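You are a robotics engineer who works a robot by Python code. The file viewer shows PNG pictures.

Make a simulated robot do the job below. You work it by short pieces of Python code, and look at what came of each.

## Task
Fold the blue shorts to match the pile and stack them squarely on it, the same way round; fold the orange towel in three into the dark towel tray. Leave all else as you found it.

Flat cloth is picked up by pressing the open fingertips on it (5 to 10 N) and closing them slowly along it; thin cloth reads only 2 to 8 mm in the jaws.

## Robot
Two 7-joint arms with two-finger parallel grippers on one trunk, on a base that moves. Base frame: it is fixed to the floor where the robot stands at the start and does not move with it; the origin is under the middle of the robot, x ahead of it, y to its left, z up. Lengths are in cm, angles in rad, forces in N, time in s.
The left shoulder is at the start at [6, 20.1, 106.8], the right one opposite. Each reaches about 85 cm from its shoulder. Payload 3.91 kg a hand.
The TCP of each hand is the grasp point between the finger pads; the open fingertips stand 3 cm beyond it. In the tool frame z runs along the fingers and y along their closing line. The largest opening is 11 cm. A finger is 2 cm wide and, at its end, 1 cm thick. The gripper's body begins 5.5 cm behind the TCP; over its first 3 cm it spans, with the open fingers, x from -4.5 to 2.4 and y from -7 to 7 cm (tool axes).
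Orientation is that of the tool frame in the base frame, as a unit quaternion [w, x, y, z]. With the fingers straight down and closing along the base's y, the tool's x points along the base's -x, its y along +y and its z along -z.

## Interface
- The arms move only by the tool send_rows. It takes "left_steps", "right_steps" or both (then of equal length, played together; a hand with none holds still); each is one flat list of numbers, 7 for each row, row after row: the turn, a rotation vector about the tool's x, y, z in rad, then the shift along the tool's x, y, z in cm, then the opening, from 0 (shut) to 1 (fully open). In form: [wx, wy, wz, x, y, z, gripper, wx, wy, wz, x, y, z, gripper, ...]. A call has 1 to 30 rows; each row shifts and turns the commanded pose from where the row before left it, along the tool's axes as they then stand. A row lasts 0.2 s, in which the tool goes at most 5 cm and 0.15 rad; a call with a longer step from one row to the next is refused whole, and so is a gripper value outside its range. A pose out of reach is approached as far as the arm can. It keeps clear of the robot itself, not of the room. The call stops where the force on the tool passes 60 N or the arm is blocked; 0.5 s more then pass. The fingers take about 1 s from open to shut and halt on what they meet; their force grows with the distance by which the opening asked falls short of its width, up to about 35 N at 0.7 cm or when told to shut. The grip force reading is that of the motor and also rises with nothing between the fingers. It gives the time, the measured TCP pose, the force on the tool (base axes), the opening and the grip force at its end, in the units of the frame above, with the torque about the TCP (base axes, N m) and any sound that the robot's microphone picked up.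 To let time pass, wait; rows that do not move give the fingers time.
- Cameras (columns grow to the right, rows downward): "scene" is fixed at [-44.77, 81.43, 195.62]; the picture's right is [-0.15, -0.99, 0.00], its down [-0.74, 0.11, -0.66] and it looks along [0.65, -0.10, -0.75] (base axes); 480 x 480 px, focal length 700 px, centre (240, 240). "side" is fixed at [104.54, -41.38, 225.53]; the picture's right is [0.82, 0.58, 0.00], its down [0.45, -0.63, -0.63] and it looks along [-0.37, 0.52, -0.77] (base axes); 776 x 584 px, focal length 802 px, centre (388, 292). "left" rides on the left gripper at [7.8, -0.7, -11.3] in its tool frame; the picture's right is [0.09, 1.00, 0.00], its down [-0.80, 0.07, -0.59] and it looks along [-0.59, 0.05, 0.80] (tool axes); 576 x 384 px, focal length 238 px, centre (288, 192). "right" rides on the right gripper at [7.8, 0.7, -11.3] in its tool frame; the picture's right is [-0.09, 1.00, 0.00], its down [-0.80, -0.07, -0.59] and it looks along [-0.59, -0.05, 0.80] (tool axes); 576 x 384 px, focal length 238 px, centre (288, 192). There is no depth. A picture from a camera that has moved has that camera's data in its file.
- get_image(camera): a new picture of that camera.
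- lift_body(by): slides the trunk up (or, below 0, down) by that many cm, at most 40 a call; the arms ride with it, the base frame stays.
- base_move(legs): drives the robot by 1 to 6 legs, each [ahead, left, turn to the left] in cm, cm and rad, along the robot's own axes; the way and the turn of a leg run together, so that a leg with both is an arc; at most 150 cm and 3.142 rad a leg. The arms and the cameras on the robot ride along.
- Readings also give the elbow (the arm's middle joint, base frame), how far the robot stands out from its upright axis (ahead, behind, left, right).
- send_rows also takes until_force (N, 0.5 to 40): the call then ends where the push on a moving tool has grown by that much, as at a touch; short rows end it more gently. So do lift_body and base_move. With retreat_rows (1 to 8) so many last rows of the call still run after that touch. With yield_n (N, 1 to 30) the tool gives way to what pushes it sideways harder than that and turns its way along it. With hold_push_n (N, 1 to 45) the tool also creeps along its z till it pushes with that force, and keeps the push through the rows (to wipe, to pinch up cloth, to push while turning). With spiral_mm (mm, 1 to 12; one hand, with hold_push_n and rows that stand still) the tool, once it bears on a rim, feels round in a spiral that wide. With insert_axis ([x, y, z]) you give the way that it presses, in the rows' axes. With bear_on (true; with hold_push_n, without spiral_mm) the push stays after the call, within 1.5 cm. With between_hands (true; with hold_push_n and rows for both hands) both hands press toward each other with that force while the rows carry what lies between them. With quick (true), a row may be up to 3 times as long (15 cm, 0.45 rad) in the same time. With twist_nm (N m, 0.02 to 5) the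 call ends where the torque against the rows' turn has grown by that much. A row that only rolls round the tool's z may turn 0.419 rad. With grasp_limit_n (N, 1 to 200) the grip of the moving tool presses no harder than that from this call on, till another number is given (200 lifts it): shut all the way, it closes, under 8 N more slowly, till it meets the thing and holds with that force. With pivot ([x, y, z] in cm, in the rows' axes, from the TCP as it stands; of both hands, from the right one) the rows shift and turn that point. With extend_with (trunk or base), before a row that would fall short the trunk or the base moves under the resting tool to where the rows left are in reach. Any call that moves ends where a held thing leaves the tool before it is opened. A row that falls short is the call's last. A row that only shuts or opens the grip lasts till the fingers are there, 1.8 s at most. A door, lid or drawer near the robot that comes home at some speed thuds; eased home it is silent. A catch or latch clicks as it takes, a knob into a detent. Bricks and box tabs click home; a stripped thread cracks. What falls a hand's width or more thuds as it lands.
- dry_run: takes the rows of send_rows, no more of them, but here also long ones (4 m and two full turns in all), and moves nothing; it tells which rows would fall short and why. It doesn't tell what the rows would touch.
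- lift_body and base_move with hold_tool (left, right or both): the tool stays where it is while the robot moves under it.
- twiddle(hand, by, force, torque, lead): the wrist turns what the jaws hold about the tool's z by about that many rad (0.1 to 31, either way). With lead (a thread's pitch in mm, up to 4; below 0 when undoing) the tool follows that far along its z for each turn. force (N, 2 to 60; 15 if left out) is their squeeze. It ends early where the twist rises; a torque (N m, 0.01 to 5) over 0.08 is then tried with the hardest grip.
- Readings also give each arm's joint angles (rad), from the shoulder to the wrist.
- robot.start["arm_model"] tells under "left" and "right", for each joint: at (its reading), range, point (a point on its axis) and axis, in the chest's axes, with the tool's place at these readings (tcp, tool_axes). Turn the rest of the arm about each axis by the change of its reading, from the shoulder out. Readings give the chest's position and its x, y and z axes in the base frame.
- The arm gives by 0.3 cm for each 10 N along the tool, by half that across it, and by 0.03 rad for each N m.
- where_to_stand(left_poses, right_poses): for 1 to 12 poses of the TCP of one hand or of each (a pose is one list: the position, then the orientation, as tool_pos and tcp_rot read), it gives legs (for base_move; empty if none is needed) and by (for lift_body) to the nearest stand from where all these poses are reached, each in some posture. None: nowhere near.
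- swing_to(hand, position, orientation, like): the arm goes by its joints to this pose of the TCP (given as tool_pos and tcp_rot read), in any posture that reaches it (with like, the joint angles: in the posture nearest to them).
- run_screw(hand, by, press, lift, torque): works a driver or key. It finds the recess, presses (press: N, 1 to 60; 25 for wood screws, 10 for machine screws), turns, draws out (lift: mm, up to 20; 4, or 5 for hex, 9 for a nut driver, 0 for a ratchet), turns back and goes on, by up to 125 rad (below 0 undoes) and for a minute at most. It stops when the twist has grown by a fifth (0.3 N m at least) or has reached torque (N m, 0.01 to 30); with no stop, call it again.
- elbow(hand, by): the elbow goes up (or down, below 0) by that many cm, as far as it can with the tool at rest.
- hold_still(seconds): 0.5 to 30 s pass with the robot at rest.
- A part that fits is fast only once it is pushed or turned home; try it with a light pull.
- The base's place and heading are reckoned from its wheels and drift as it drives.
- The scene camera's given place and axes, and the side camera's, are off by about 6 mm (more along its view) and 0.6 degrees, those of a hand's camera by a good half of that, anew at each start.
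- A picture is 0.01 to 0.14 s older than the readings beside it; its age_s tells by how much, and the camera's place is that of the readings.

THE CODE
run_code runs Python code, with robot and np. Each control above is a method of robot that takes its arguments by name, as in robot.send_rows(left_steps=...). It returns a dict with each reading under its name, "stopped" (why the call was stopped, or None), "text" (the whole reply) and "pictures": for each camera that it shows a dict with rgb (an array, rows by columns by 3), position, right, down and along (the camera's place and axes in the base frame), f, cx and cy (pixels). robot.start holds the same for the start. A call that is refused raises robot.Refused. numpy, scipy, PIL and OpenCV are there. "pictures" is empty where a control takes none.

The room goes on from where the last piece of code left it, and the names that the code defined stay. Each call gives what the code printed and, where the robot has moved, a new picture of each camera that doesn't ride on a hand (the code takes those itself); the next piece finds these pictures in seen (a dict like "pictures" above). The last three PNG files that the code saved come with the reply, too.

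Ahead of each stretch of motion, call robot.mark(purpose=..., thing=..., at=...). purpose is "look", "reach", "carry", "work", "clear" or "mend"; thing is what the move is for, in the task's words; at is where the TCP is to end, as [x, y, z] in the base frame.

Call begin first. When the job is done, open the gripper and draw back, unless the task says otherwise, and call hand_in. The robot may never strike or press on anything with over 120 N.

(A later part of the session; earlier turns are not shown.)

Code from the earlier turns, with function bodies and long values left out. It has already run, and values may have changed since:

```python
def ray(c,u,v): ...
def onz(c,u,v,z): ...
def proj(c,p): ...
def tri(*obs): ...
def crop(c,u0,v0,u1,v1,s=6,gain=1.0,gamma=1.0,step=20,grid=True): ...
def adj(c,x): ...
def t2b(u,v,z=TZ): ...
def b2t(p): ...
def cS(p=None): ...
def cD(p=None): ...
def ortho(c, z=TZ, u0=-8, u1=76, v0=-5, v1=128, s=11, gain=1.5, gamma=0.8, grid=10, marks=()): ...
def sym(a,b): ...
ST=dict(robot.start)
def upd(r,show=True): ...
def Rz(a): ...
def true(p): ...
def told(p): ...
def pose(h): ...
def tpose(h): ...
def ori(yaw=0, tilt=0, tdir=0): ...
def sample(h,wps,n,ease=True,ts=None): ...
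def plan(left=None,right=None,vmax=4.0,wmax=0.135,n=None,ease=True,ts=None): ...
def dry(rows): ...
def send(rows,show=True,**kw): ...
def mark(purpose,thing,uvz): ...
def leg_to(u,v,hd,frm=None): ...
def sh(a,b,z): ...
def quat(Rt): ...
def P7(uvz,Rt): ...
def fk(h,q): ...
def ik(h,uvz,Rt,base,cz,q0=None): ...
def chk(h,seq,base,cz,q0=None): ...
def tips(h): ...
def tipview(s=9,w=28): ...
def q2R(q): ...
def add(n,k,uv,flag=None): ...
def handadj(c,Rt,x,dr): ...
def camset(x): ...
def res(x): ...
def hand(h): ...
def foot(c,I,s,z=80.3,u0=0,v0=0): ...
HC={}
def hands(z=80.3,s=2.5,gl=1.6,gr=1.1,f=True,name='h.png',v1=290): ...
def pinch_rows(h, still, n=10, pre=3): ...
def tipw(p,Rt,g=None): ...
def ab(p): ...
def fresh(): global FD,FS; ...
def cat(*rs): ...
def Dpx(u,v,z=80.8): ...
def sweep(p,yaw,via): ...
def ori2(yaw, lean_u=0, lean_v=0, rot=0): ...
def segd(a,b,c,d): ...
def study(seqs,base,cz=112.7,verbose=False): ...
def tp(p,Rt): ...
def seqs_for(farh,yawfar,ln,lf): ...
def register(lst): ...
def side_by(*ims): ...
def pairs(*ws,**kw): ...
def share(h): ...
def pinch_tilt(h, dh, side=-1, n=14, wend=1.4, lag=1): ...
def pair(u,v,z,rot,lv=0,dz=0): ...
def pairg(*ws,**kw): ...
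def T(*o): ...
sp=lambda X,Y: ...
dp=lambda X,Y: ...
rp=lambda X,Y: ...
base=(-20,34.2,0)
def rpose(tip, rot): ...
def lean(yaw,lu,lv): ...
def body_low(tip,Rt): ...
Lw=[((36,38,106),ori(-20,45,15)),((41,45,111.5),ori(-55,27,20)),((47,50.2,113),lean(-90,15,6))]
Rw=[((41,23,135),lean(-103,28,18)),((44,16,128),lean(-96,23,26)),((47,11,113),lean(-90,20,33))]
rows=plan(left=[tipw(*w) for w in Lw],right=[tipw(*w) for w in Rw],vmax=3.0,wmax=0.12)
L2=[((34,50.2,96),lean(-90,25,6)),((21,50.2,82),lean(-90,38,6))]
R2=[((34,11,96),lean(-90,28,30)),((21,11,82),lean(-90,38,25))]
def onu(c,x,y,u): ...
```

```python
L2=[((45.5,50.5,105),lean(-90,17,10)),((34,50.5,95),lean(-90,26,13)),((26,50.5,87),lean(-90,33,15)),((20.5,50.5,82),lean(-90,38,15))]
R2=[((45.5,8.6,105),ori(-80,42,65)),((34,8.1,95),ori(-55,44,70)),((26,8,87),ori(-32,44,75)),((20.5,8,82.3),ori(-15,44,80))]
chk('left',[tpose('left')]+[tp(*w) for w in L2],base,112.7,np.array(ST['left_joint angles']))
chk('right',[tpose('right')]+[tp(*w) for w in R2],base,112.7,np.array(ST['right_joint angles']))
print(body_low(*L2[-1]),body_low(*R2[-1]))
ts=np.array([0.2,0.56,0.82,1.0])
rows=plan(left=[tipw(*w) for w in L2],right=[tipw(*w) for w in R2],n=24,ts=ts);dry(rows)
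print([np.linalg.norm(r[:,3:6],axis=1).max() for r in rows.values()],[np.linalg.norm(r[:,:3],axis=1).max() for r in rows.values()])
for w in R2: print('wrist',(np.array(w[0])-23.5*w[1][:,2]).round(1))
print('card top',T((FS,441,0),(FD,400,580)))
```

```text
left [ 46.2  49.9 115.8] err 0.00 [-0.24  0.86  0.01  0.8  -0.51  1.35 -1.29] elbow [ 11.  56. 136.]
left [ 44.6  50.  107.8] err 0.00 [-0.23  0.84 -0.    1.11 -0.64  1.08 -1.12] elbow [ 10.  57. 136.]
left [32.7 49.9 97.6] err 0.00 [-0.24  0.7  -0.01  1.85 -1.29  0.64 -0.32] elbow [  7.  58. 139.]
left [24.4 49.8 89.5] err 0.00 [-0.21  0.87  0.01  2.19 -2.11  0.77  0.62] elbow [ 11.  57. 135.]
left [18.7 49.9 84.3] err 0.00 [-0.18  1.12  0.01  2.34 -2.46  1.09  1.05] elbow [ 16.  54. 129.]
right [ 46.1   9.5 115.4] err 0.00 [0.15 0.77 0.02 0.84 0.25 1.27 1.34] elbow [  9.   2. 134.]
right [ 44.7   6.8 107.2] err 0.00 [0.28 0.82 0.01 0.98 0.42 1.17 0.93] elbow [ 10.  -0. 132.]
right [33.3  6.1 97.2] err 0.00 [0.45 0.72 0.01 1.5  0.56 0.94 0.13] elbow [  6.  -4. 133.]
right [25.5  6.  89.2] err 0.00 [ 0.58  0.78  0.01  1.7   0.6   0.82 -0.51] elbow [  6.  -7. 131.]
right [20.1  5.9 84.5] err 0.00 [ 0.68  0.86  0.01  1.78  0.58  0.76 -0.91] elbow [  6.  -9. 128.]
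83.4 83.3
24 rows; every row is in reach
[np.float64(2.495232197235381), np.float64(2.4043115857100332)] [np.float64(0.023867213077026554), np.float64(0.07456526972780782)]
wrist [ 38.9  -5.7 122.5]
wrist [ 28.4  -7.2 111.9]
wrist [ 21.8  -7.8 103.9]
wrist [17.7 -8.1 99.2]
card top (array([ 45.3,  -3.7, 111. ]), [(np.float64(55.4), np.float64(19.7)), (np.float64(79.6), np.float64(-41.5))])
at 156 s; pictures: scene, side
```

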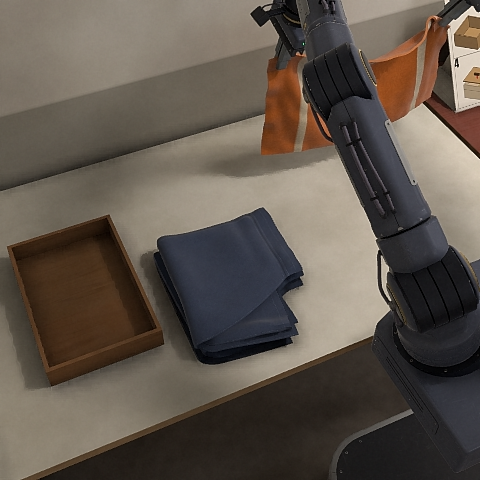

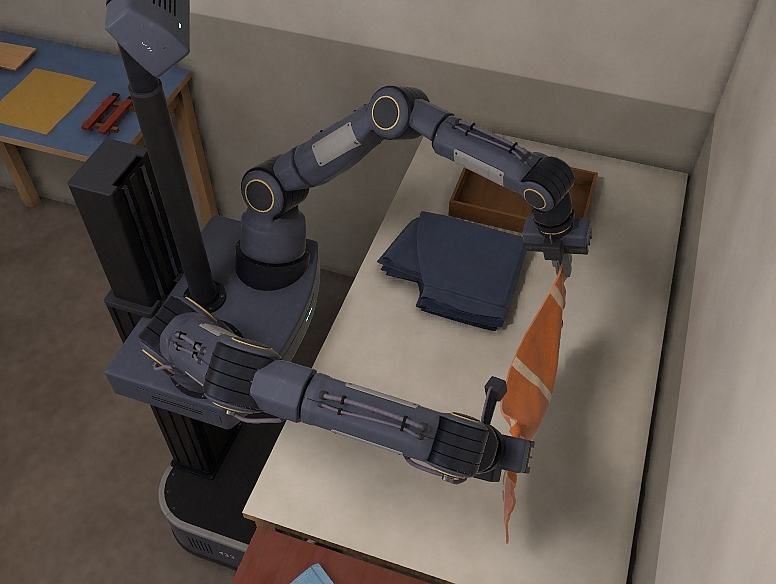

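```python
mark('work','orange towel',tp(*L2[-1])[0])
send(rows);fresh();hands(f=False)
side_by(ortho(FD,80.3,5,60,-3,62,s=12),ortho(FS,80.3,5,60,-3,62,s=12)).save('a.png')
```

```text
stopped: None t 161.4
left uvz [18.68 49.79 84.3 ] F [1.6, -4.3, 0.7] w 0.31 gf 21.3 q [-0.225, 1.119, -0.037, 2.344, -2.47, 1.065, 1.101]
right uvz [20.1   5.94 84.47] F [-0.8, 5.0, 0.0] w 0.5 gf 20.5 q [1.192, 1.012, 0.716, 1.78, -0.314, 0.698, -0.209]
base [-20.   34.2] -0.2 chest z 112.83 {}
at 161 s; pictures: scene, side, h.png, a.png
```

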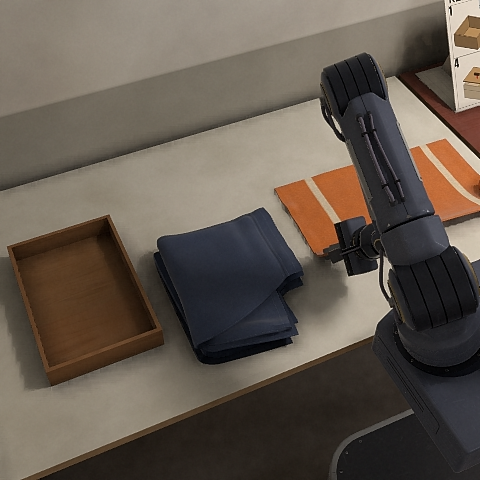

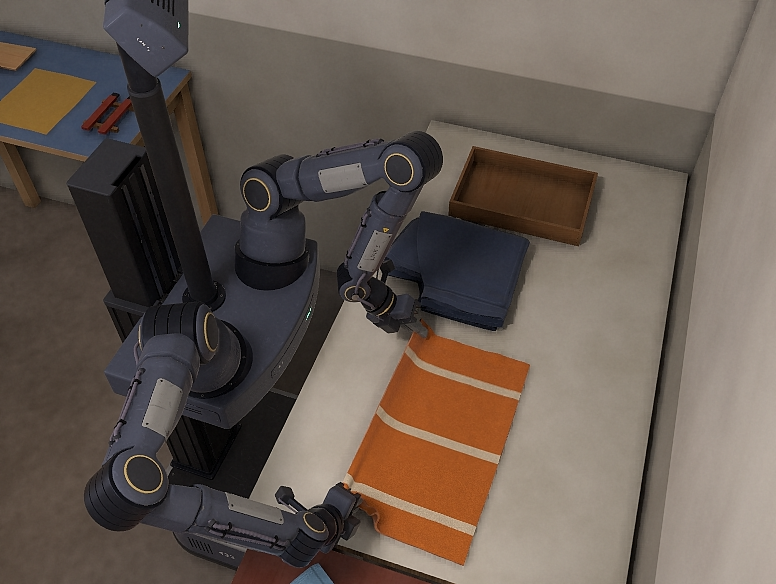

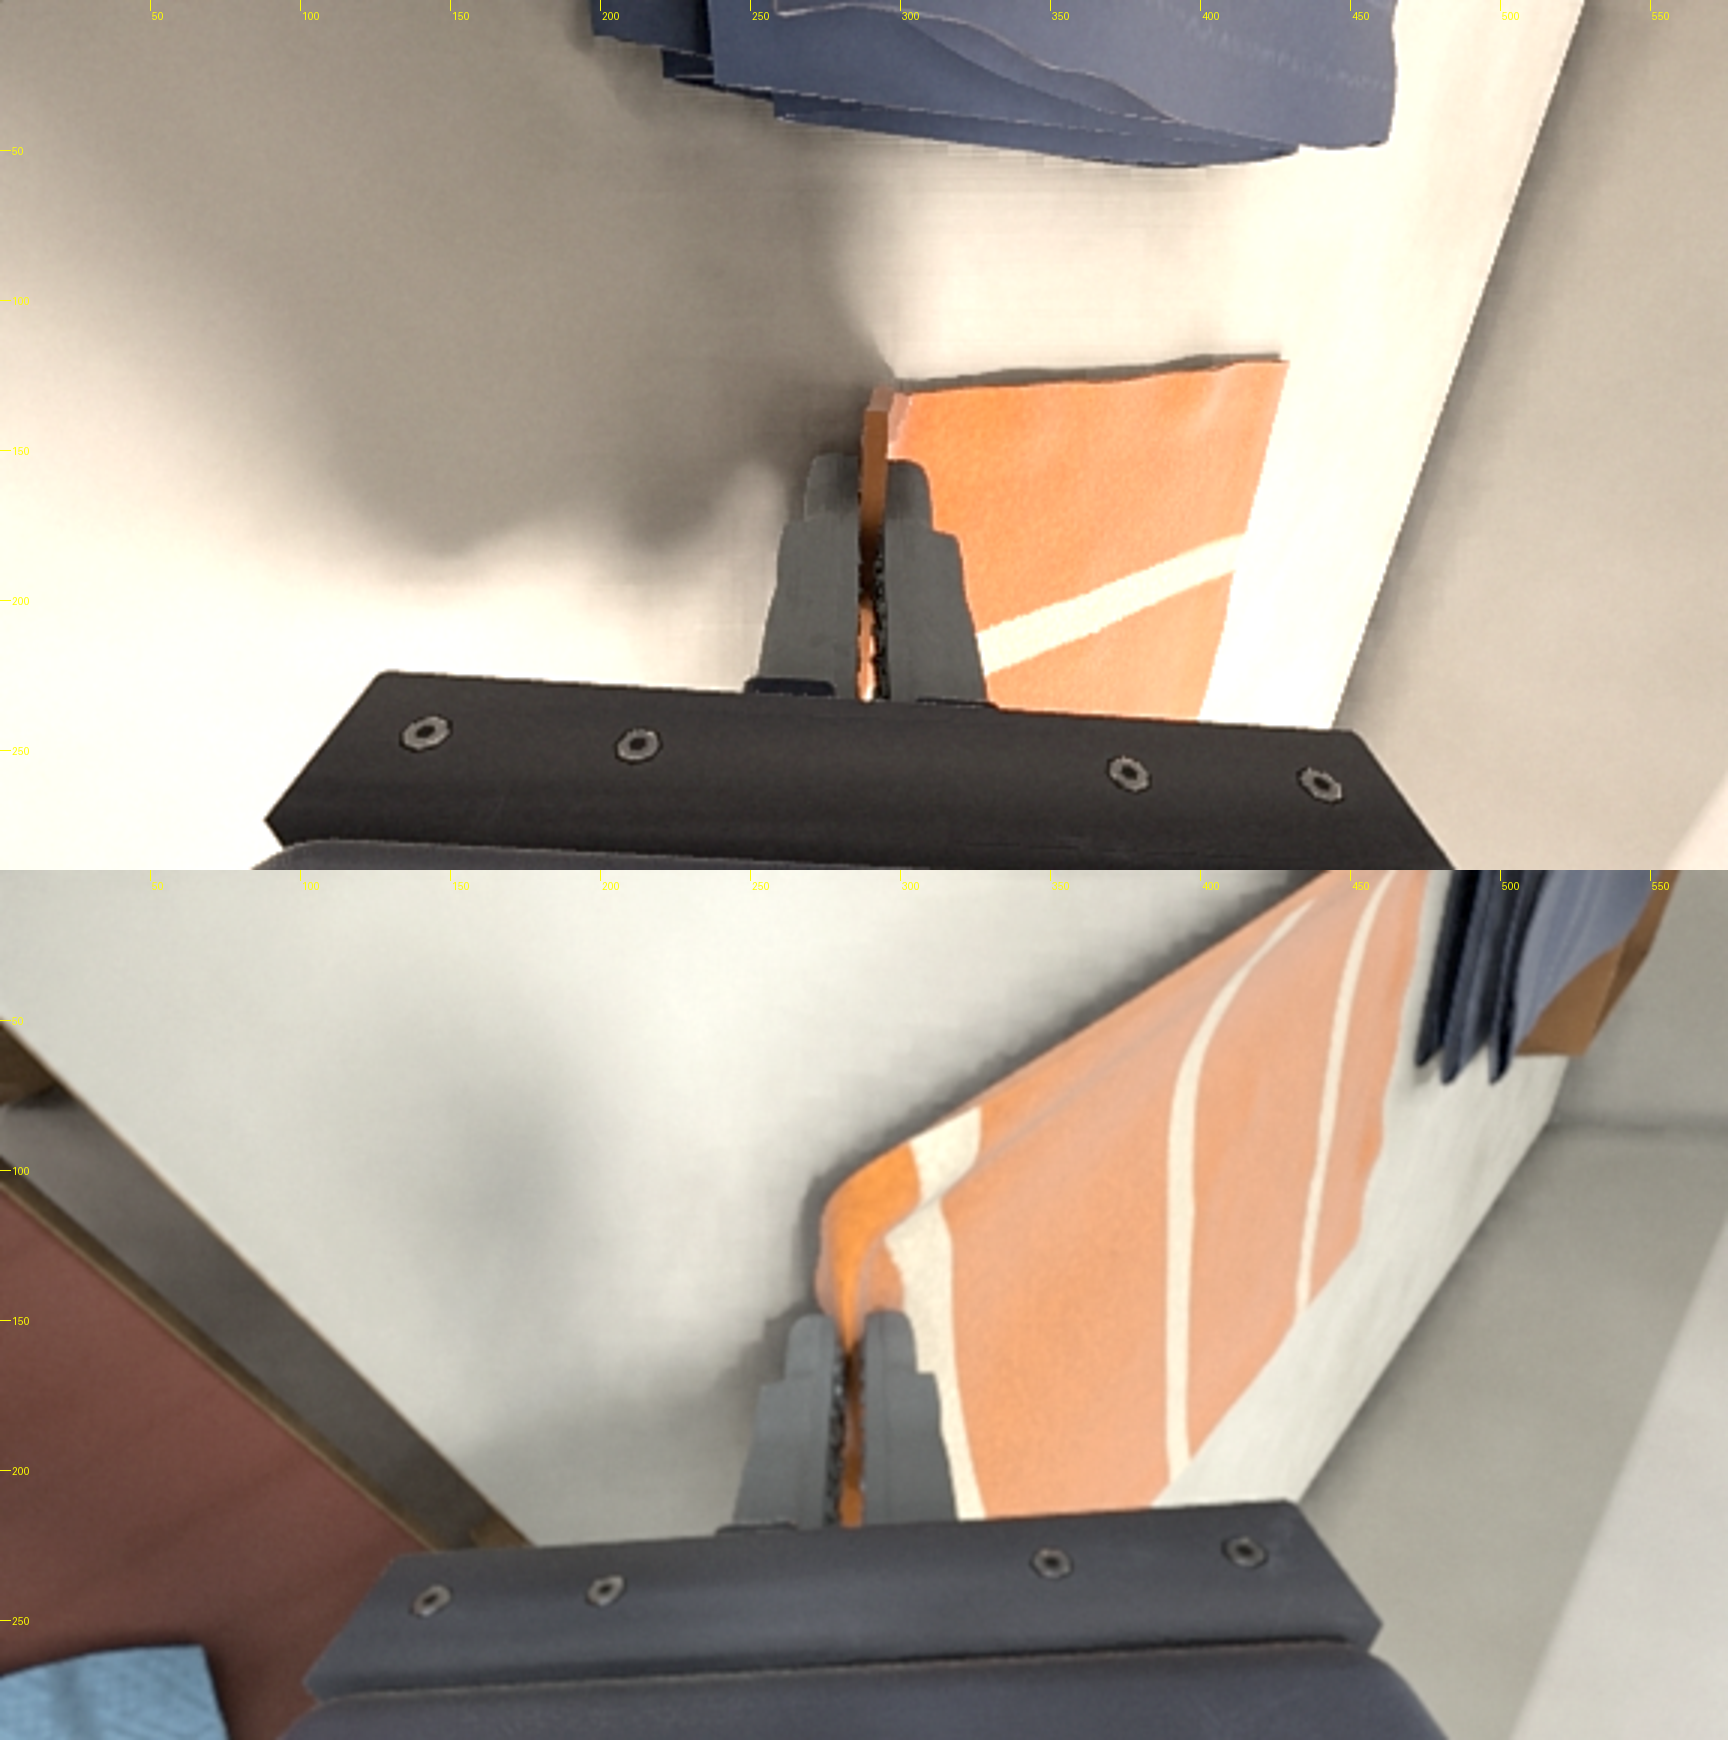

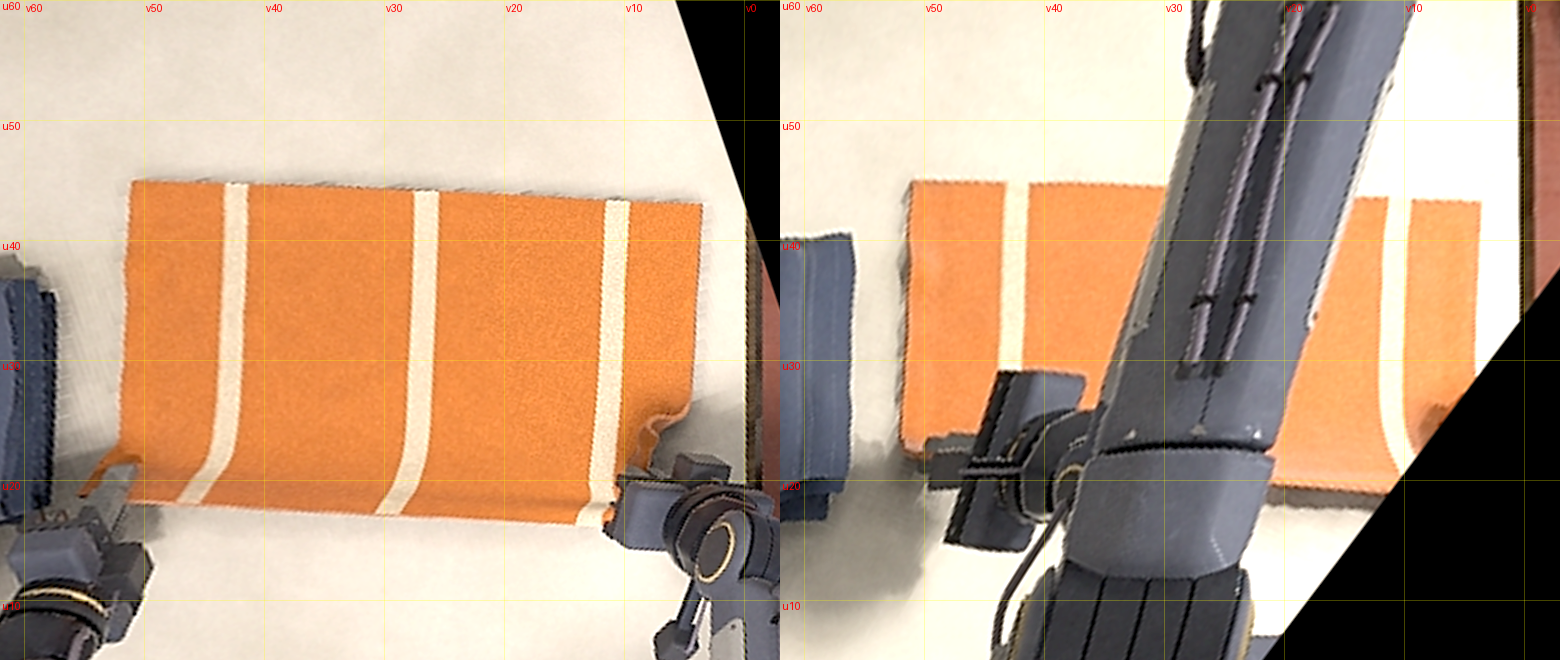

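```python
fresh();R_=hand('right')
side_by(crop(FD,310,455,410,555,s=8,gain=1.4),crop(R_,230,70,350,230,s=6,gain=1.1)).save('a.png')
print(tpose('right')[1].round(2))
```

```text
[[-0.97  0.21  0.12]
 [ 0.23  0.69  0.69]
 [ 0.06  0.69 -0.72]]
at 161 s; pictures: a.png
```

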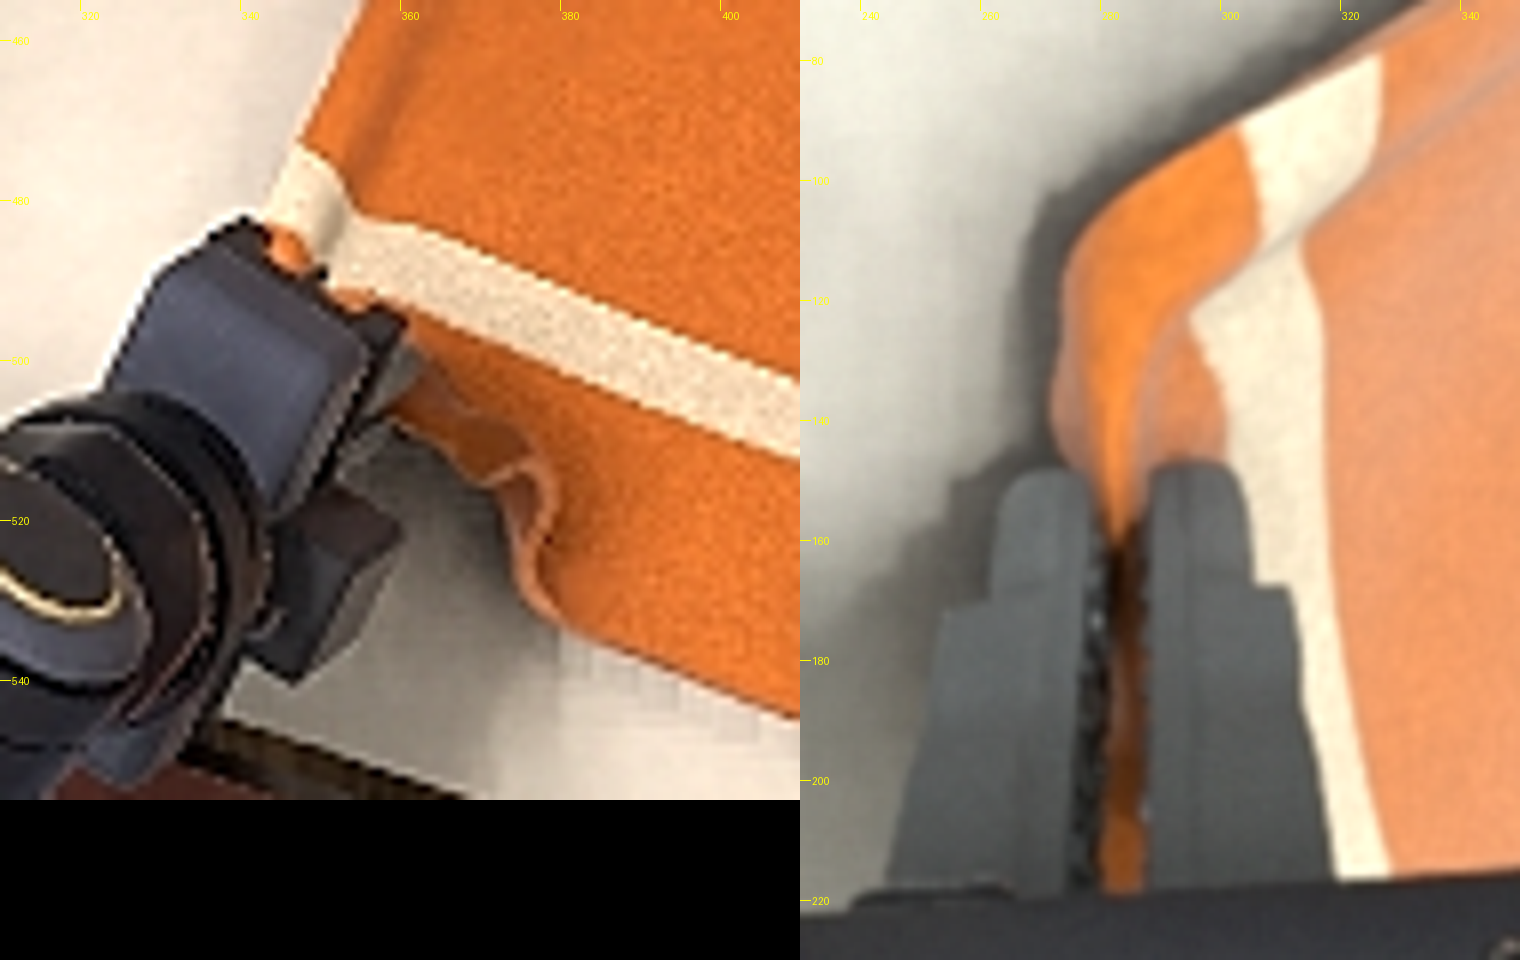

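```python
p,Rt=tpose('right');c=hand('right')
def toolray(c,x,y):
    o,d=ray(c,x,y);a=b2t(o);b=b2t(o+d)-a;return Rt.T@(a-p),Rt.T@b
R0_=lean(-90,20,33);p0=np.array([46.1,9.5,115.44])
def tri2(pr,ps):
    o1,d1=toolray(c,*pr);o,d=ray(FS,*ps);a=b2t(o);b=b2t(o+d)-a;o2,d2=R0_.T@(a-p0),R0_.T@b
    A=np.array([d1,-d2]).T;t=np.linalg.lstsq(A,o2-o1,rcond=None)[0];return (o1+t[0]*d1).round(1),(o2+t[1]*d2).round(1)
print('corner',tri2((261,125),(434.5,31)))
print('ridge end',tri2((270,95),(433,16)))
print('stripe at edge',tri2((246,88),(425.5,27)),tri2((263,90),(428,20)))
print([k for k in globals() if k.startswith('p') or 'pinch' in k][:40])
```

```text
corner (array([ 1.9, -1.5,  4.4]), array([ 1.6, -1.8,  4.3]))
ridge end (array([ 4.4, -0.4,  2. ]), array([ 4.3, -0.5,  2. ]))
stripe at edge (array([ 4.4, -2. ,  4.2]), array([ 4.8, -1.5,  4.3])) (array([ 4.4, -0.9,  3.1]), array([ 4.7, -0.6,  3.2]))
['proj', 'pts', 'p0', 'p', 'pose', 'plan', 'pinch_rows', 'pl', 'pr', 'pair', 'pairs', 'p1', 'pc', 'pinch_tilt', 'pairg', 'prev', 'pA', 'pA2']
at 161 s; pictures: none, as the robot has not moved
```

```python
pl,Rl=tpose('left')
lo=pl+1.3*Rl[:,1]
rows=plan(left=[(lo,Rl,0.27),(lo-1.5*Rl[:,2]+[-1.5,0,0],Rl,0.3),(np.array([14.5,48,89.5]),lean(-80,30,10),0.36)],
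          right=[tipw((20.4,8.2,82.5),ori(-25,30,75)),tipw((19.9,8.2,82.6),ori(-40,8,60)),tipw((19.7,8.2,81.9),ori(-45,0,0))],n=14,ts=[0.4,0.75,1])
dry(rows)
mark('clear','orange towel',(14.5,48,89.5))
send(rows);fresh();hands(f=False)
side_by(crop(FD,310,455,410,555,s=8,gain=1.4),ortho(FD,80.3,5,60,-3,62,s=12)).save('a.png')
```

```text
14 rows; every row is in reach
stopped: None t 164.8
left uvz [14.5  48.16 89.48] F [0.4, -0.1, 0.1] w 3.82 gf 0.0 q [-0.281, 0.869, 0.089, 2.48, -2.204, 0.899, 1.119]
right uvz [19.77  8.07 84.88] F [0.2, 0.5, -0.4] w 0.49 gf 20.2 q [-0.016, 0.794, -0.309, 2.009, -0.429, 0.314, 0.988]
base [-20.   34.2] -0.2 chest z 112.72 {}
at 165 s; pictures: scene, side, h.png, a.png
```

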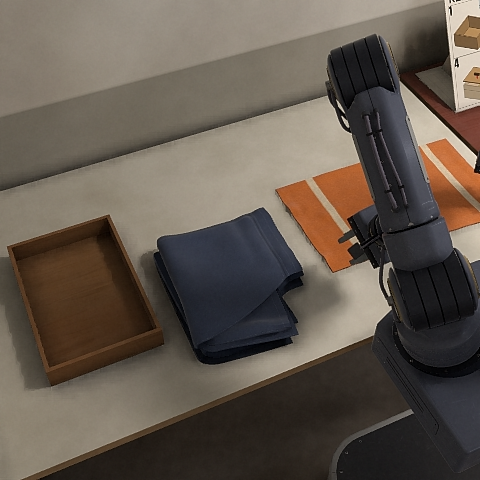

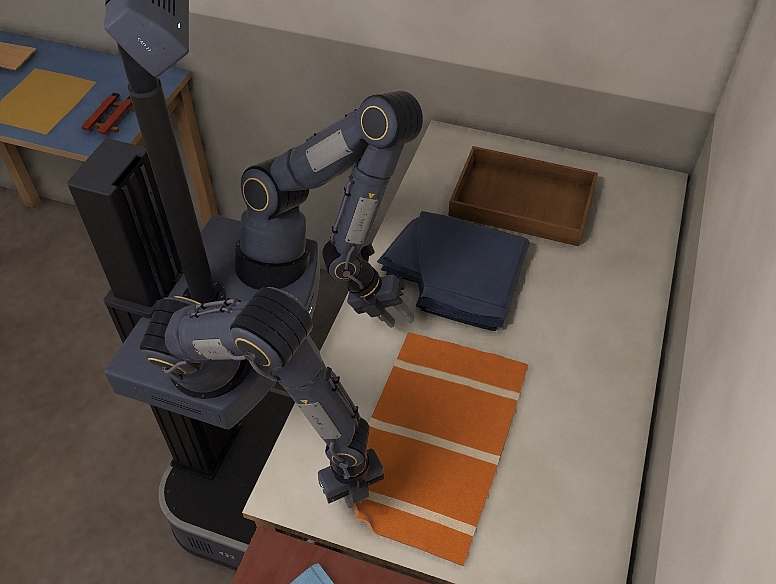

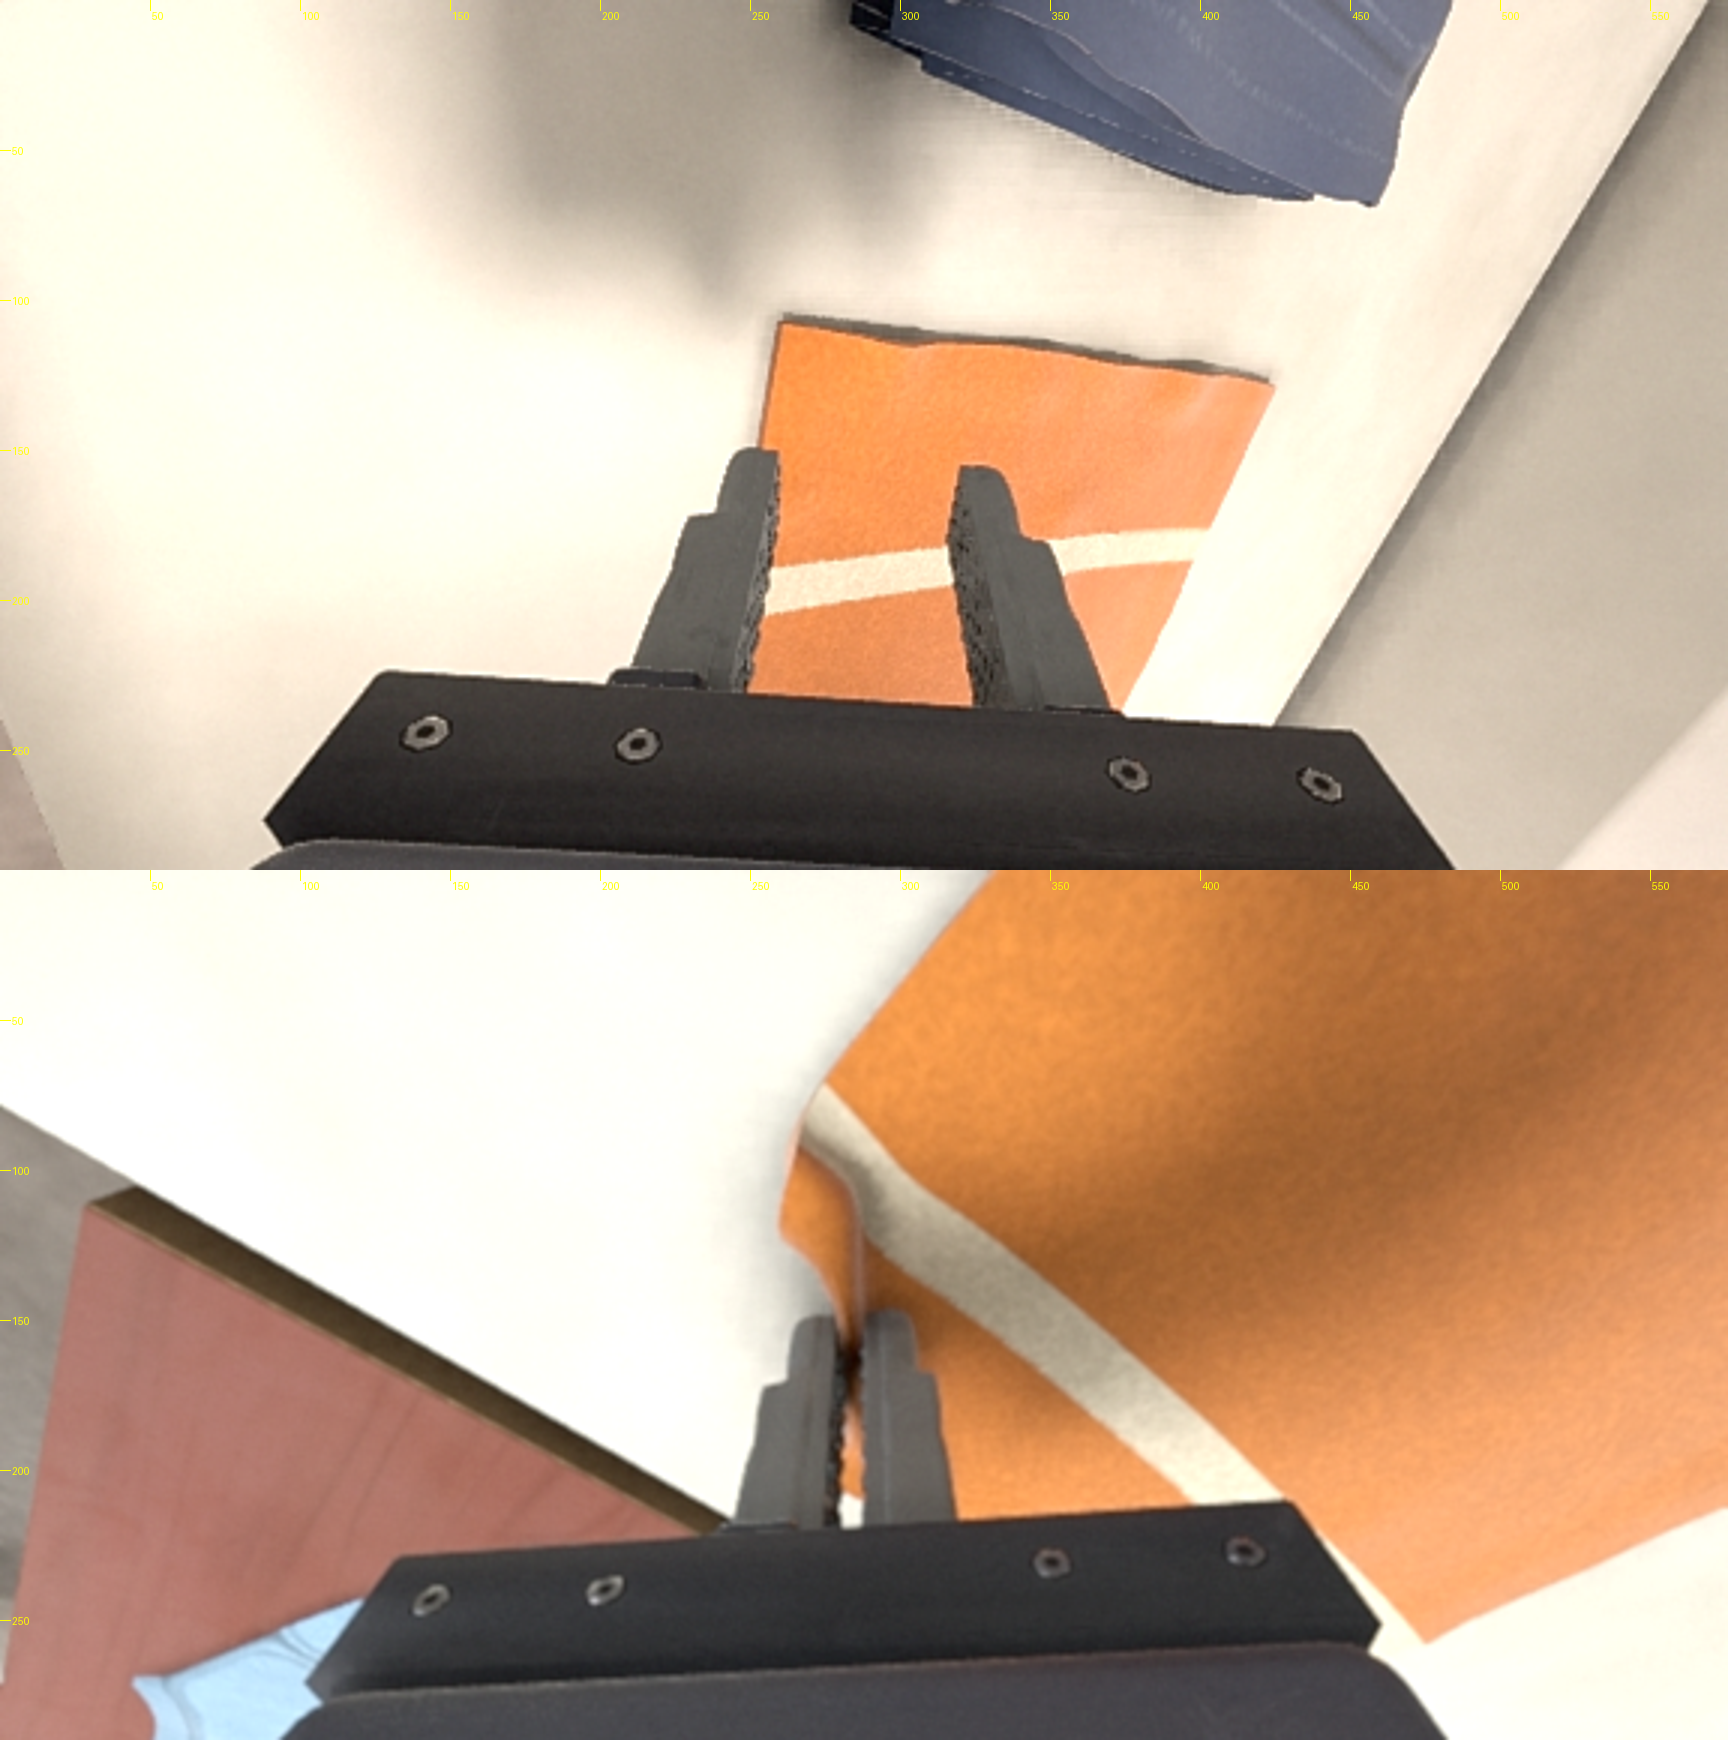

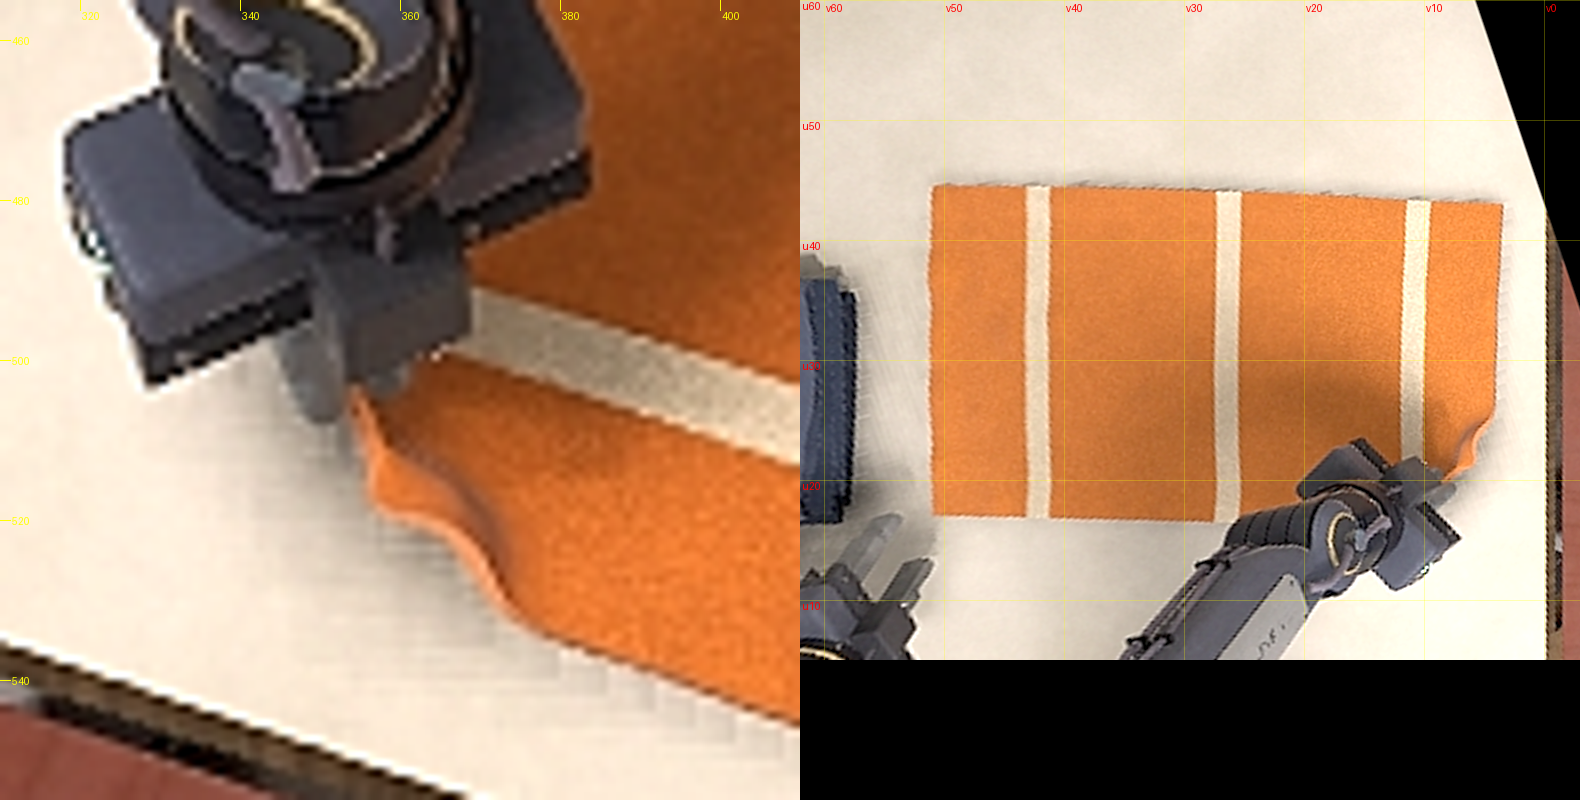

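```python
Rt=ori(-45)
rows=plan(right=[tipw((19.2,7.6,80.5),Rt)],n=3)
op=np.array([[0,0,0,0,-0.3*11/2/6,0,0.05+0.3*i/6] for i in range(1,7)])
rows['right']=np.vstack([rows['right'],op,[[0,0,0,0,0,0,0.35]],[[0,0,0,0,0,-1.5,0.38]],[[0,0,0,0,0,-2.5,0.42]],[[0,0,0,0,0,-2,0.45]]])
mark('clear','orange towel',(18.5,7,89.5))
send(rows);fresh();hands(f=False)
side_by(crop(FD,310,455,410,555,s=8,gain=1.4),ortho(FD,80.3,5,60,-3,62,s=12)).save('a.png')
```

```text
stopped: None t 167.9
left uvz [14.5  48.17 89.47] F [0.5, -0.2, 0.1] w 3.82 gf 0.0 q [-0.281, 0.869, 0.087, 2.478, -2.204, 0.899, 1.117]
right uvz [18.09  6.46 89.55] F [0.2, 0.6, 0.4] w 4.93 gf 0.1 q [0.019, 0.614, -0.276, 2.072, -0.452, 0.431, 0.953]
base [-20.   34.2] -0.2 chest z 112.7 {}
at 168 s; pictures: scene, side, h.png, a.png
```

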